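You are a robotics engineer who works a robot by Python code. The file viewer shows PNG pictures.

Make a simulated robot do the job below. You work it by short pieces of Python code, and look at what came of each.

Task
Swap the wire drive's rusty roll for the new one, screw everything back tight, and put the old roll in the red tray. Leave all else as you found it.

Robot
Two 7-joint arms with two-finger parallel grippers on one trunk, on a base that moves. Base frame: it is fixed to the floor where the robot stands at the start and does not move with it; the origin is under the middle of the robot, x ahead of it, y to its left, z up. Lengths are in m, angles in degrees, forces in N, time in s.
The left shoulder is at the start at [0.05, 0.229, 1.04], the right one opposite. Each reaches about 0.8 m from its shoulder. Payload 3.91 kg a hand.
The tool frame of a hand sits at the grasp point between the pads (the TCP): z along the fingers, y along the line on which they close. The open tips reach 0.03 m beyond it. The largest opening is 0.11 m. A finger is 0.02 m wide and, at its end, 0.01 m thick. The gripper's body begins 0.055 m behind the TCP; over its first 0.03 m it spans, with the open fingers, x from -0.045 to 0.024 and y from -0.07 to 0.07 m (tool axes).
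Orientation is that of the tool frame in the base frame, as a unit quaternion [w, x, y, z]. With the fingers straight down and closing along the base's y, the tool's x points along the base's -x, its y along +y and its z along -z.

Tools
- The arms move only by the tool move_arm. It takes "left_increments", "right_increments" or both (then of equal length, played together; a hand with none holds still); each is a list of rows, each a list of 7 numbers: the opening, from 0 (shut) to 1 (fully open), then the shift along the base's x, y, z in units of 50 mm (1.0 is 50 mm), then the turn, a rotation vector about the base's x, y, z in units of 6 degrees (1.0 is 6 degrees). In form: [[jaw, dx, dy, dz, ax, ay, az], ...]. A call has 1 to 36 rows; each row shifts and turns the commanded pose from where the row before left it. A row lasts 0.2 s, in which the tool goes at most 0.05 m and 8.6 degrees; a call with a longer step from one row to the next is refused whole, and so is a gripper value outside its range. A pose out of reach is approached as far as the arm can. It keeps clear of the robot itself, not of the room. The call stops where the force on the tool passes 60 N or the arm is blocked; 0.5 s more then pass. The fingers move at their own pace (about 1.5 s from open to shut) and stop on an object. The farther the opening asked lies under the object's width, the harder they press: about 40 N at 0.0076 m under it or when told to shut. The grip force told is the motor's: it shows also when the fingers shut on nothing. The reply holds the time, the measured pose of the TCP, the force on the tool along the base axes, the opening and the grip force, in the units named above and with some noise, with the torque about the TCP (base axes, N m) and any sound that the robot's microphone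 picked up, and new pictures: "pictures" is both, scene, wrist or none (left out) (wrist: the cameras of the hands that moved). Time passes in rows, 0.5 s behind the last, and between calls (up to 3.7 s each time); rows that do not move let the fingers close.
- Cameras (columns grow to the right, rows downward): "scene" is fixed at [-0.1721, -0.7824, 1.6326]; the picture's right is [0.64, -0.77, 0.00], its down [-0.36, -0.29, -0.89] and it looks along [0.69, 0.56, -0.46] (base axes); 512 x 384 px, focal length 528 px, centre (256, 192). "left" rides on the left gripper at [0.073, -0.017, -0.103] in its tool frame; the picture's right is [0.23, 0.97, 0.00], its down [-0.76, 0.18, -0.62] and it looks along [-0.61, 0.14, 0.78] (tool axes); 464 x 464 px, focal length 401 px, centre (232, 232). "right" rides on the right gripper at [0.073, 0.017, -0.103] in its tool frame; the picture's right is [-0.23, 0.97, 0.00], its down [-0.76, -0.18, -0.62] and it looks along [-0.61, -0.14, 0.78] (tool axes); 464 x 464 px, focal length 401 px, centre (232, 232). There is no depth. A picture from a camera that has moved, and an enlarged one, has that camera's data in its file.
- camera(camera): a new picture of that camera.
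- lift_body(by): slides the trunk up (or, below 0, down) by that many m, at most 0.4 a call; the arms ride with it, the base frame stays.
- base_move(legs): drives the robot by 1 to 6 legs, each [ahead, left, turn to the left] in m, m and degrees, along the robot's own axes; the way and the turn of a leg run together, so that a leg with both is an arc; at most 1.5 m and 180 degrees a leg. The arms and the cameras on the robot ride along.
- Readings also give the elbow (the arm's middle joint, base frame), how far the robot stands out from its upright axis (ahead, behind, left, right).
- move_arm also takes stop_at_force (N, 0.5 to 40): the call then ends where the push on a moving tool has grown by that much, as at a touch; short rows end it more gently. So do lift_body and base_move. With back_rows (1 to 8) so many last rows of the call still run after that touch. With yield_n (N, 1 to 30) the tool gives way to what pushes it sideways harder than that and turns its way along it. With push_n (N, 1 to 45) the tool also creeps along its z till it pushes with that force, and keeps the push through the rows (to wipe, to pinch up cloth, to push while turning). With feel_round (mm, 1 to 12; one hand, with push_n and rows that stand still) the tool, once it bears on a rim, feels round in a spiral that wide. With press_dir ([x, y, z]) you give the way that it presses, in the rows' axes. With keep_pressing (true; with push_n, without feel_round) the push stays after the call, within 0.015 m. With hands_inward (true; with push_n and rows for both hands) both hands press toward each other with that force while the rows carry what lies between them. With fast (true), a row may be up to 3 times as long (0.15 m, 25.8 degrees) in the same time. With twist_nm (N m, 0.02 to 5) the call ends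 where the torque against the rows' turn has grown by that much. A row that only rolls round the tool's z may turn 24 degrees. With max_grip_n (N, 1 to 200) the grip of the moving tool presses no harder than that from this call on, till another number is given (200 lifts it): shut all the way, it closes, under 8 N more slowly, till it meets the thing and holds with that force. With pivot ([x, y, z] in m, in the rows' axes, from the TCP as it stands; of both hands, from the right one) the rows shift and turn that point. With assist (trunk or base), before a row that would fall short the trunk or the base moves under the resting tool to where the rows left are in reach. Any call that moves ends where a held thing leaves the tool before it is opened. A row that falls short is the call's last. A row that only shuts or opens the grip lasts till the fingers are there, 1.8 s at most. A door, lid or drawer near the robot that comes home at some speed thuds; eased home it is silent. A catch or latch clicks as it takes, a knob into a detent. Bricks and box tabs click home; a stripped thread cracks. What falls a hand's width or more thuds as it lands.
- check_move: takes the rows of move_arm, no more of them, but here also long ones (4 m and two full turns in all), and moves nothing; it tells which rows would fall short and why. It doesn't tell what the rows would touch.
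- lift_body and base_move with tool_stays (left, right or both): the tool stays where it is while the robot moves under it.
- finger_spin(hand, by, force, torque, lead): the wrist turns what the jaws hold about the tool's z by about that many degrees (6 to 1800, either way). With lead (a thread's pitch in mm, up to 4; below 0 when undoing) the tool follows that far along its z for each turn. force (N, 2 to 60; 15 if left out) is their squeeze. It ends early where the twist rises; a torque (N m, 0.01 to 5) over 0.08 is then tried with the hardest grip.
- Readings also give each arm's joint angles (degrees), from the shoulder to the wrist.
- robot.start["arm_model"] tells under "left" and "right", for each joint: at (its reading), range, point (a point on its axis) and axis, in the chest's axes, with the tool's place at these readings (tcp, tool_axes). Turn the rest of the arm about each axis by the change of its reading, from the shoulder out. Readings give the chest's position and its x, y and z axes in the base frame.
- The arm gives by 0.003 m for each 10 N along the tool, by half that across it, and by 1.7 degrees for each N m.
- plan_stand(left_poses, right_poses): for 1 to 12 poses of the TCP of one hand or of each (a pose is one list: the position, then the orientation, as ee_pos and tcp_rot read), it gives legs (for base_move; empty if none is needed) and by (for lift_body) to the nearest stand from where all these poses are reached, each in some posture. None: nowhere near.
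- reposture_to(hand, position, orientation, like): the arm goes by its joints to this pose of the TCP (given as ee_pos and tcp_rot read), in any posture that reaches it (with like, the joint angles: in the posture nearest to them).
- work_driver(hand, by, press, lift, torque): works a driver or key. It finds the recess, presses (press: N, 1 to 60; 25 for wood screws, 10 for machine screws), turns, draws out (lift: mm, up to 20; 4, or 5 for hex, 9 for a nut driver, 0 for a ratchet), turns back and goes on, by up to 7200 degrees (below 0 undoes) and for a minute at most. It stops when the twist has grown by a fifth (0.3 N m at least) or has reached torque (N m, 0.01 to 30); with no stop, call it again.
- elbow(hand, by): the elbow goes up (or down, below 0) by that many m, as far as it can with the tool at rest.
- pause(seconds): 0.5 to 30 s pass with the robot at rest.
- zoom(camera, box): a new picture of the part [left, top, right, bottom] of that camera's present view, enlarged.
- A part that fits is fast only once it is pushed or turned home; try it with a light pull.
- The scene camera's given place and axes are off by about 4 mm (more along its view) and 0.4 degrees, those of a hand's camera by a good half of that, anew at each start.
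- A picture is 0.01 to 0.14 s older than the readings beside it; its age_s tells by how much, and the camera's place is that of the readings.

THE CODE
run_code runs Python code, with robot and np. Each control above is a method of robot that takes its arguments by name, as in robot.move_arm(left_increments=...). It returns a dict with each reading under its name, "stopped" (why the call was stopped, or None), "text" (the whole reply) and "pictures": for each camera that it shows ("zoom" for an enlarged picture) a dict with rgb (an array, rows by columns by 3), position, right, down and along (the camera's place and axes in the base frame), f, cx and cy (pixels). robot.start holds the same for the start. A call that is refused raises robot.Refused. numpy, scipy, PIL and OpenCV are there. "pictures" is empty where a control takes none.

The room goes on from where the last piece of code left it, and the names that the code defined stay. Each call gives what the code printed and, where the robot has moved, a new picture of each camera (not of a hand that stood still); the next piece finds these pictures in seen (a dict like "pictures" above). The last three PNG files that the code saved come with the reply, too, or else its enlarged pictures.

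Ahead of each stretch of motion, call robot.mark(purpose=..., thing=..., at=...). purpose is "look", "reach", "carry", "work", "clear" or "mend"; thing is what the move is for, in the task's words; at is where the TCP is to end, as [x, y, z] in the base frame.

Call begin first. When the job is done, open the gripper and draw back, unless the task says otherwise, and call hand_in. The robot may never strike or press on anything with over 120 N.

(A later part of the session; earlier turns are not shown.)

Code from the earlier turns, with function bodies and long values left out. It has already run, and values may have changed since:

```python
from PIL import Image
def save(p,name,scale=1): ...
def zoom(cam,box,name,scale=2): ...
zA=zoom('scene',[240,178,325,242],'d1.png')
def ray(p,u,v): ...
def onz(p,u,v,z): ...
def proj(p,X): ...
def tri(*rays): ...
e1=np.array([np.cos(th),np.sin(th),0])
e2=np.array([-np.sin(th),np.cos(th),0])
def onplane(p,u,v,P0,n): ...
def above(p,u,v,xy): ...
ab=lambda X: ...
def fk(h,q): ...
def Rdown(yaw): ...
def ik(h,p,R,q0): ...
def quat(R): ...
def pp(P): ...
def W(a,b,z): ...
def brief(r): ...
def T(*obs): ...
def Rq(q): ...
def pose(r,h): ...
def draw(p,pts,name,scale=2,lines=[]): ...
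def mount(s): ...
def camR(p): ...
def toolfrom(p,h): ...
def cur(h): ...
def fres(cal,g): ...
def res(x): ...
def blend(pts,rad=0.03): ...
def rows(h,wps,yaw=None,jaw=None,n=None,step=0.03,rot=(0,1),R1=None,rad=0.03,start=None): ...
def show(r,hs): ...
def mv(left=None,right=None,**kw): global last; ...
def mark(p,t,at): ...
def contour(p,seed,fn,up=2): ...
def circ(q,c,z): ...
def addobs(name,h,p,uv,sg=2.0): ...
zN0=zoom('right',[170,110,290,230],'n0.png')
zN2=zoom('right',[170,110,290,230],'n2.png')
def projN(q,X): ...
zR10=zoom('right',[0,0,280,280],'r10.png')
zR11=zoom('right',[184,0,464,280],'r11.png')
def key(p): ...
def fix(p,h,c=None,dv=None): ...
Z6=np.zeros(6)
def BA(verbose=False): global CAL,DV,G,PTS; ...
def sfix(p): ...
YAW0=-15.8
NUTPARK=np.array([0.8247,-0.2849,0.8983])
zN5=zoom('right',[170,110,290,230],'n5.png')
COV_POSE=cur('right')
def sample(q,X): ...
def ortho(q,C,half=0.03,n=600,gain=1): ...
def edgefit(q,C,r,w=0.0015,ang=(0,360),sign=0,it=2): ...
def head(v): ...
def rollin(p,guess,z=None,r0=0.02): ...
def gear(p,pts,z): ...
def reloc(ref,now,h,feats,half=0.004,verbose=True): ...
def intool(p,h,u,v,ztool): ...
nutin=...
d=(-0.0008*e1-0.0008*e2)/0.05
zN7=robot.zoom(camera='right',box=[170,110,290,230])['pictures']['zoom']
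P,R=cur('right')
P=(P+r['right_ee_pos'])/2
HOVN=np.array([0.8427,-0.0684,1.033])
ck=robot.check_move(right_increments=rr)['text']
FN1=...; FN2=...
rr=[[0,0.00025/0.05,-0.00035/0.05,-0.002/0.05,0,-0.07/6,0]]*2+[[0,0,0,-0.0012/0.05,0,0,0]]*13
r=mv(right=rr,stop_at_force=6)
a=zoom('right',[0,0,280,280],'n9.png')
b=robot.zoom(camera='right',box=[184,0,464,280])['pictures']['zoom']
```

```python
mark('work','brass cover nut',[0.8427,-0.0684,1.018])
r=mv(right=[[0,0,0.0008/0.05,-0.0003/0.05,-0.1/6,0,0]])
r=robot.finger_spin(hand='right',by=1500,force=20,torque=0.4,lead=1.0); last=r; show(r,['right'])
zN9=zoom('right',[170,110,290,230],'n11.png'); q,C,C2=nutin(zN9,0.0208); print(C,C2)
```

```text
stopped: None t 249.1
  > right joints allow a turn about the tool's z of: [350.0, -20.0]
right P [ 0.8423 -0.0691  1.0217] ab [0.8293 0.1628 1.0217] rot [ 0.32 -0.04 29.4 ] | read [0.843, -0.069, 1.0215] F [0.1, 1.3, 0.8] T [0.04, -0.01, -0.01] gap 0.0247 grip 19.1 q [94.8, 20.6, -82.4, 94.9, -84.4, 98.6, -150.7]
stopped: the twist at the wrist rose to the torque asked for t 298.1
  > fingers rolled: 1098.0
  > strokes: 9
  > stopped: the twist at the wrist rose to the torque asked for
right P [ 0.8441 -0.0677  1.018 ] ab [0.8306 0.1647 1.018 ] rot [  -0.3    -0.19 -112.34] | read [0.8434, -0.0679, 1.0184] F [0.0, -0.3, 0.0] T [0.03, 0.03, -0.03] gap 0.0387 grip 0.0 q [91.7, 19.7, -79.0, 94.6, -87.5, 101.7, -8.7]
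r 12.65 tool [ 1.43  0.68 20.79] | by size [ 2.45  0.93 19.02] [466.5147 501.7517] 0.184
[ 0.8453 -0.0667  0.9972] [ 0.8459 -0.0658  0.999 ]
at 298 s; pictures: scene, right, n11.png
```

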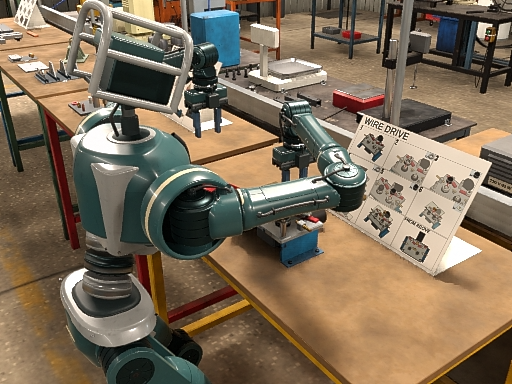

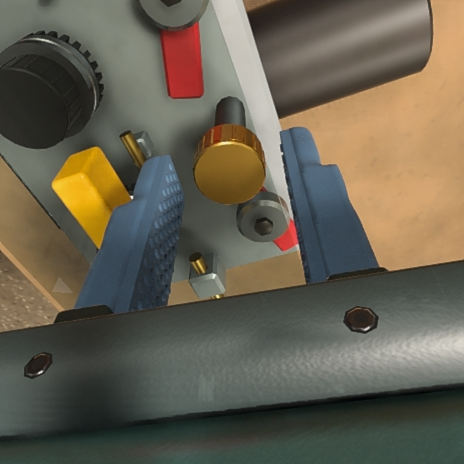

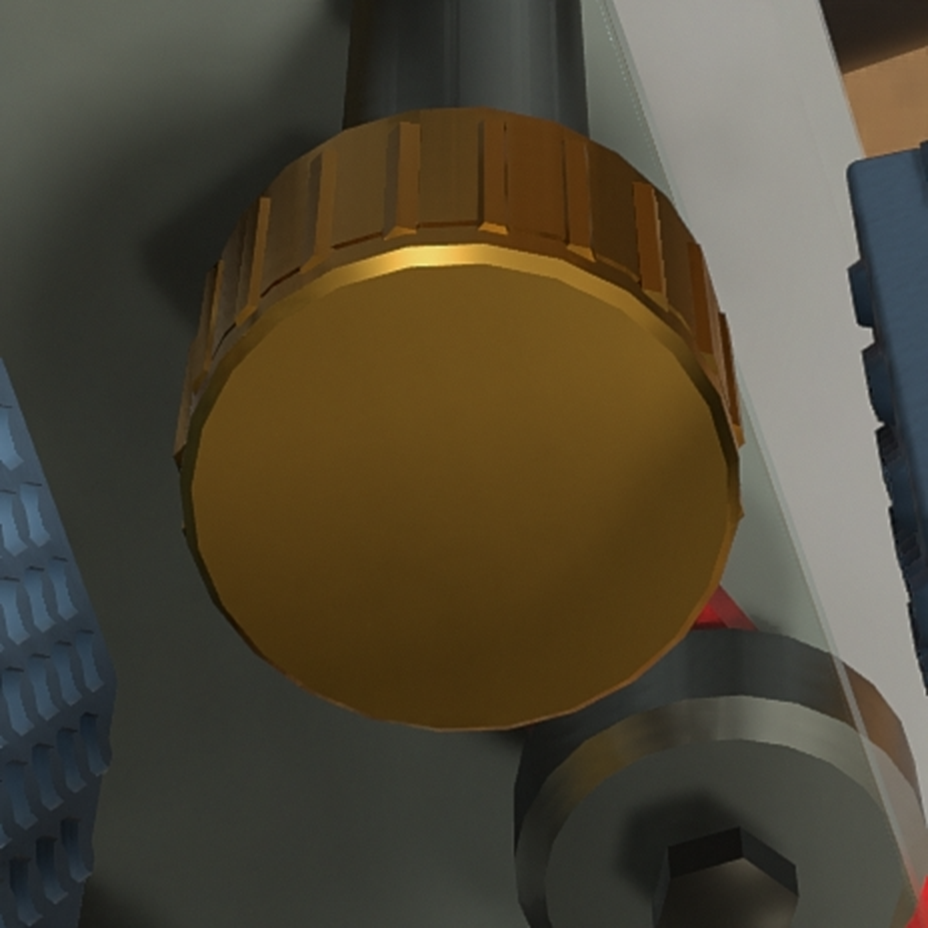

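```python
P,R=cur('right'); END=W(0.72,-0.2,1.05)
rr=rows('right',[P+[0,0,0.07],END],rad=0.025,step=0.036)
for x in rr[5:]: x[0]=1.0
ck=robot.check_move(right_increments=rr)['text']; print(ck,len(rr))
if ck.startswith('every'):
    mark('clear','brass cover nut',END)
    r=mv(right=rr)
    zE=robot.zoom(camera='scene',box=[240,178,325,242])['pictures']['zoom']
    Image.fromarray(np.vstack([zA['rgb'],zE['rgb']])).resize((768,1152),Image.LANCZOS).save('cmp.png')
    save(zE,'end.png',2)
    zoom('left',[210,0,400,190],'tray.png',1.5)
```

```text
every row is in reach 18
stopped: None t 302.2
  > right joints allow a turn about the tool's z of: [220.0, -120.0]
right P [ 0.6368 -0.3906  1.0505] ab [ 0.7191 -0.2025  1.0505] rot [  -0.18   -0.15 -112.19] | read [0.6379, -0.3913, 1.0514] F [0.2, 0.1, 0.0] T [0.03, 0.01, -0.01] gap 0.11 grip 0.1 q [101.1, 87.3, -80.7, 117.7, -79.9, 107.8, -52.0]
at 302 s; pictures: scene, right, cmp.png, end.png, tray.png
```

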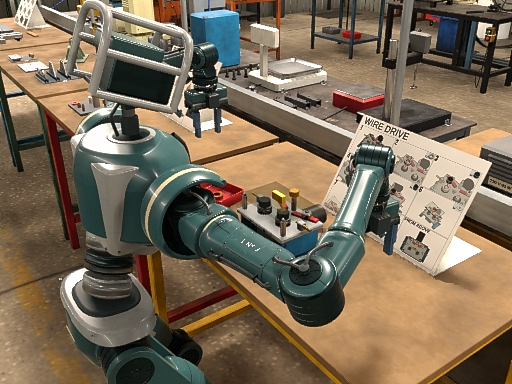

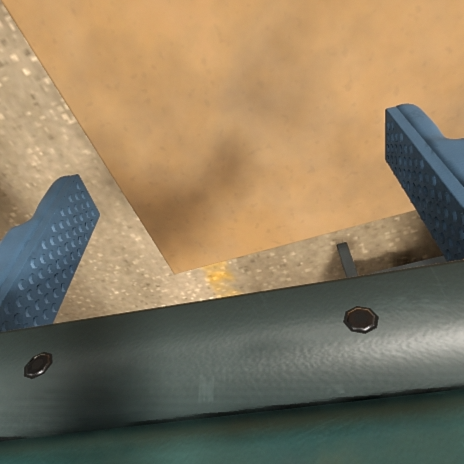

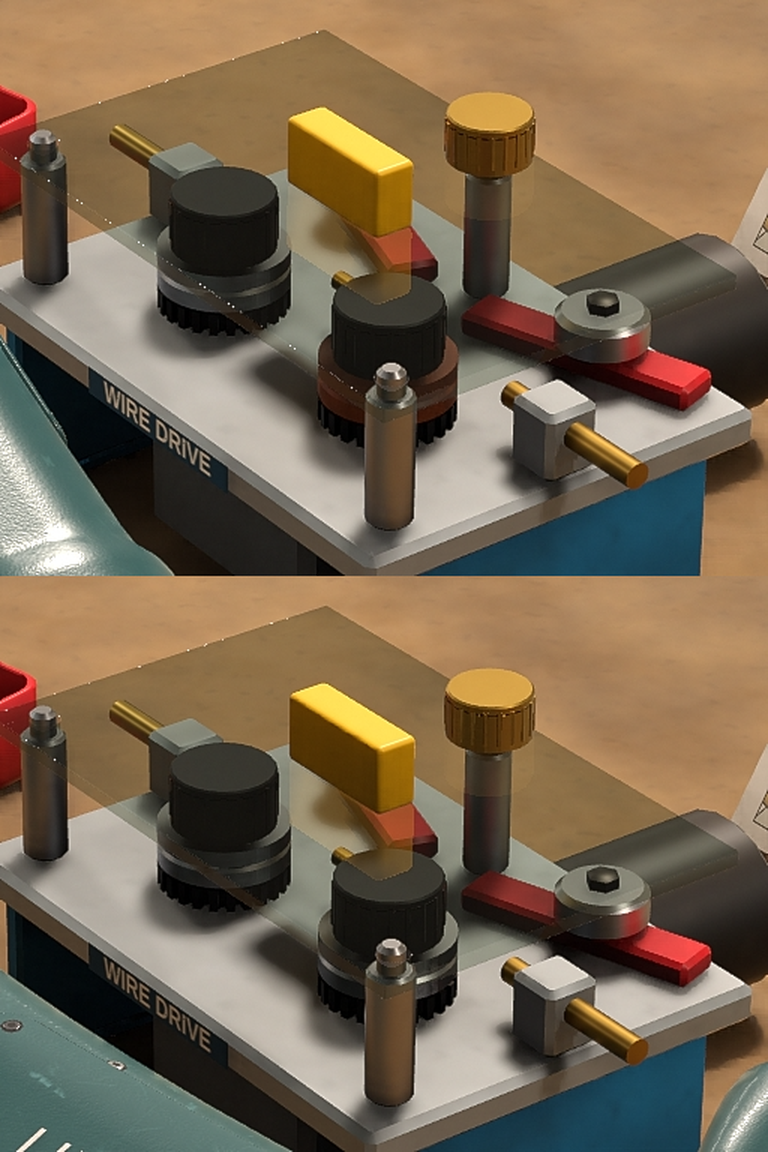

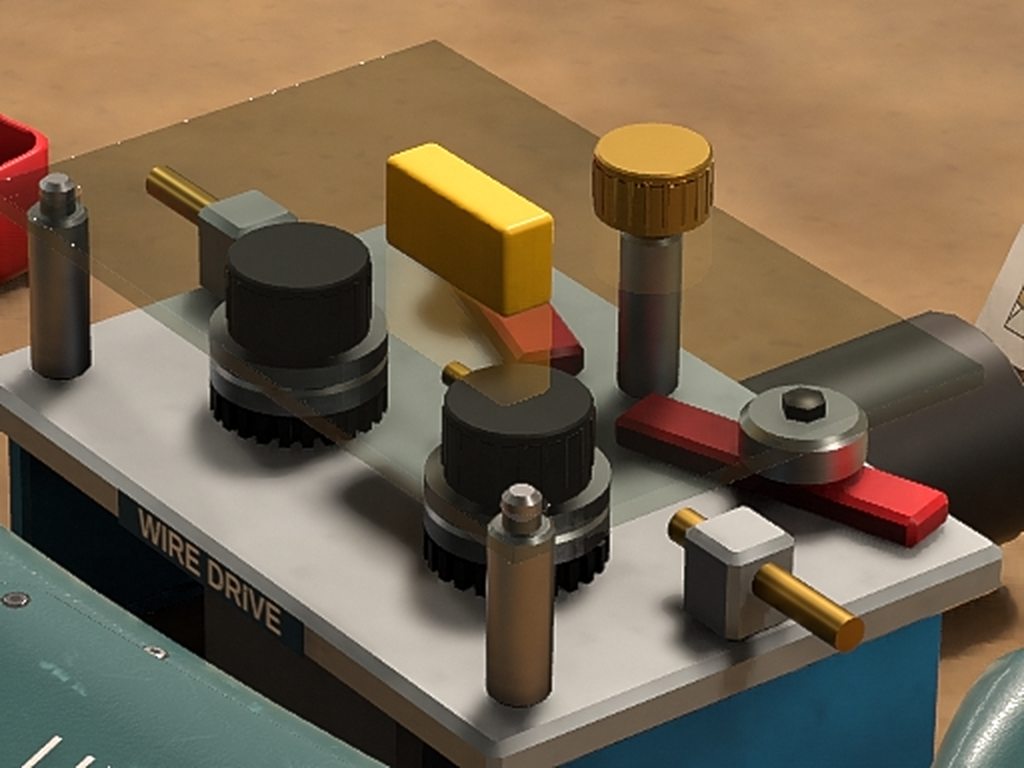

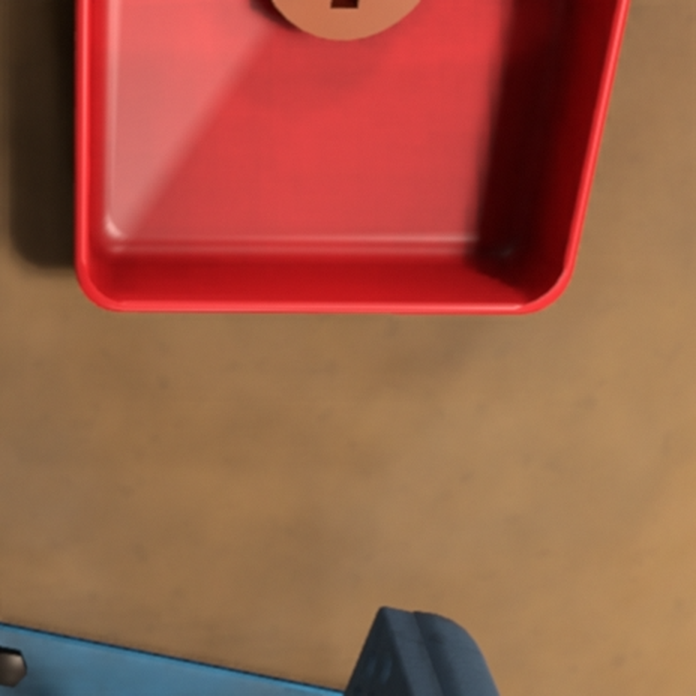

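Request:
hand_in()

```text
Handed in.
```

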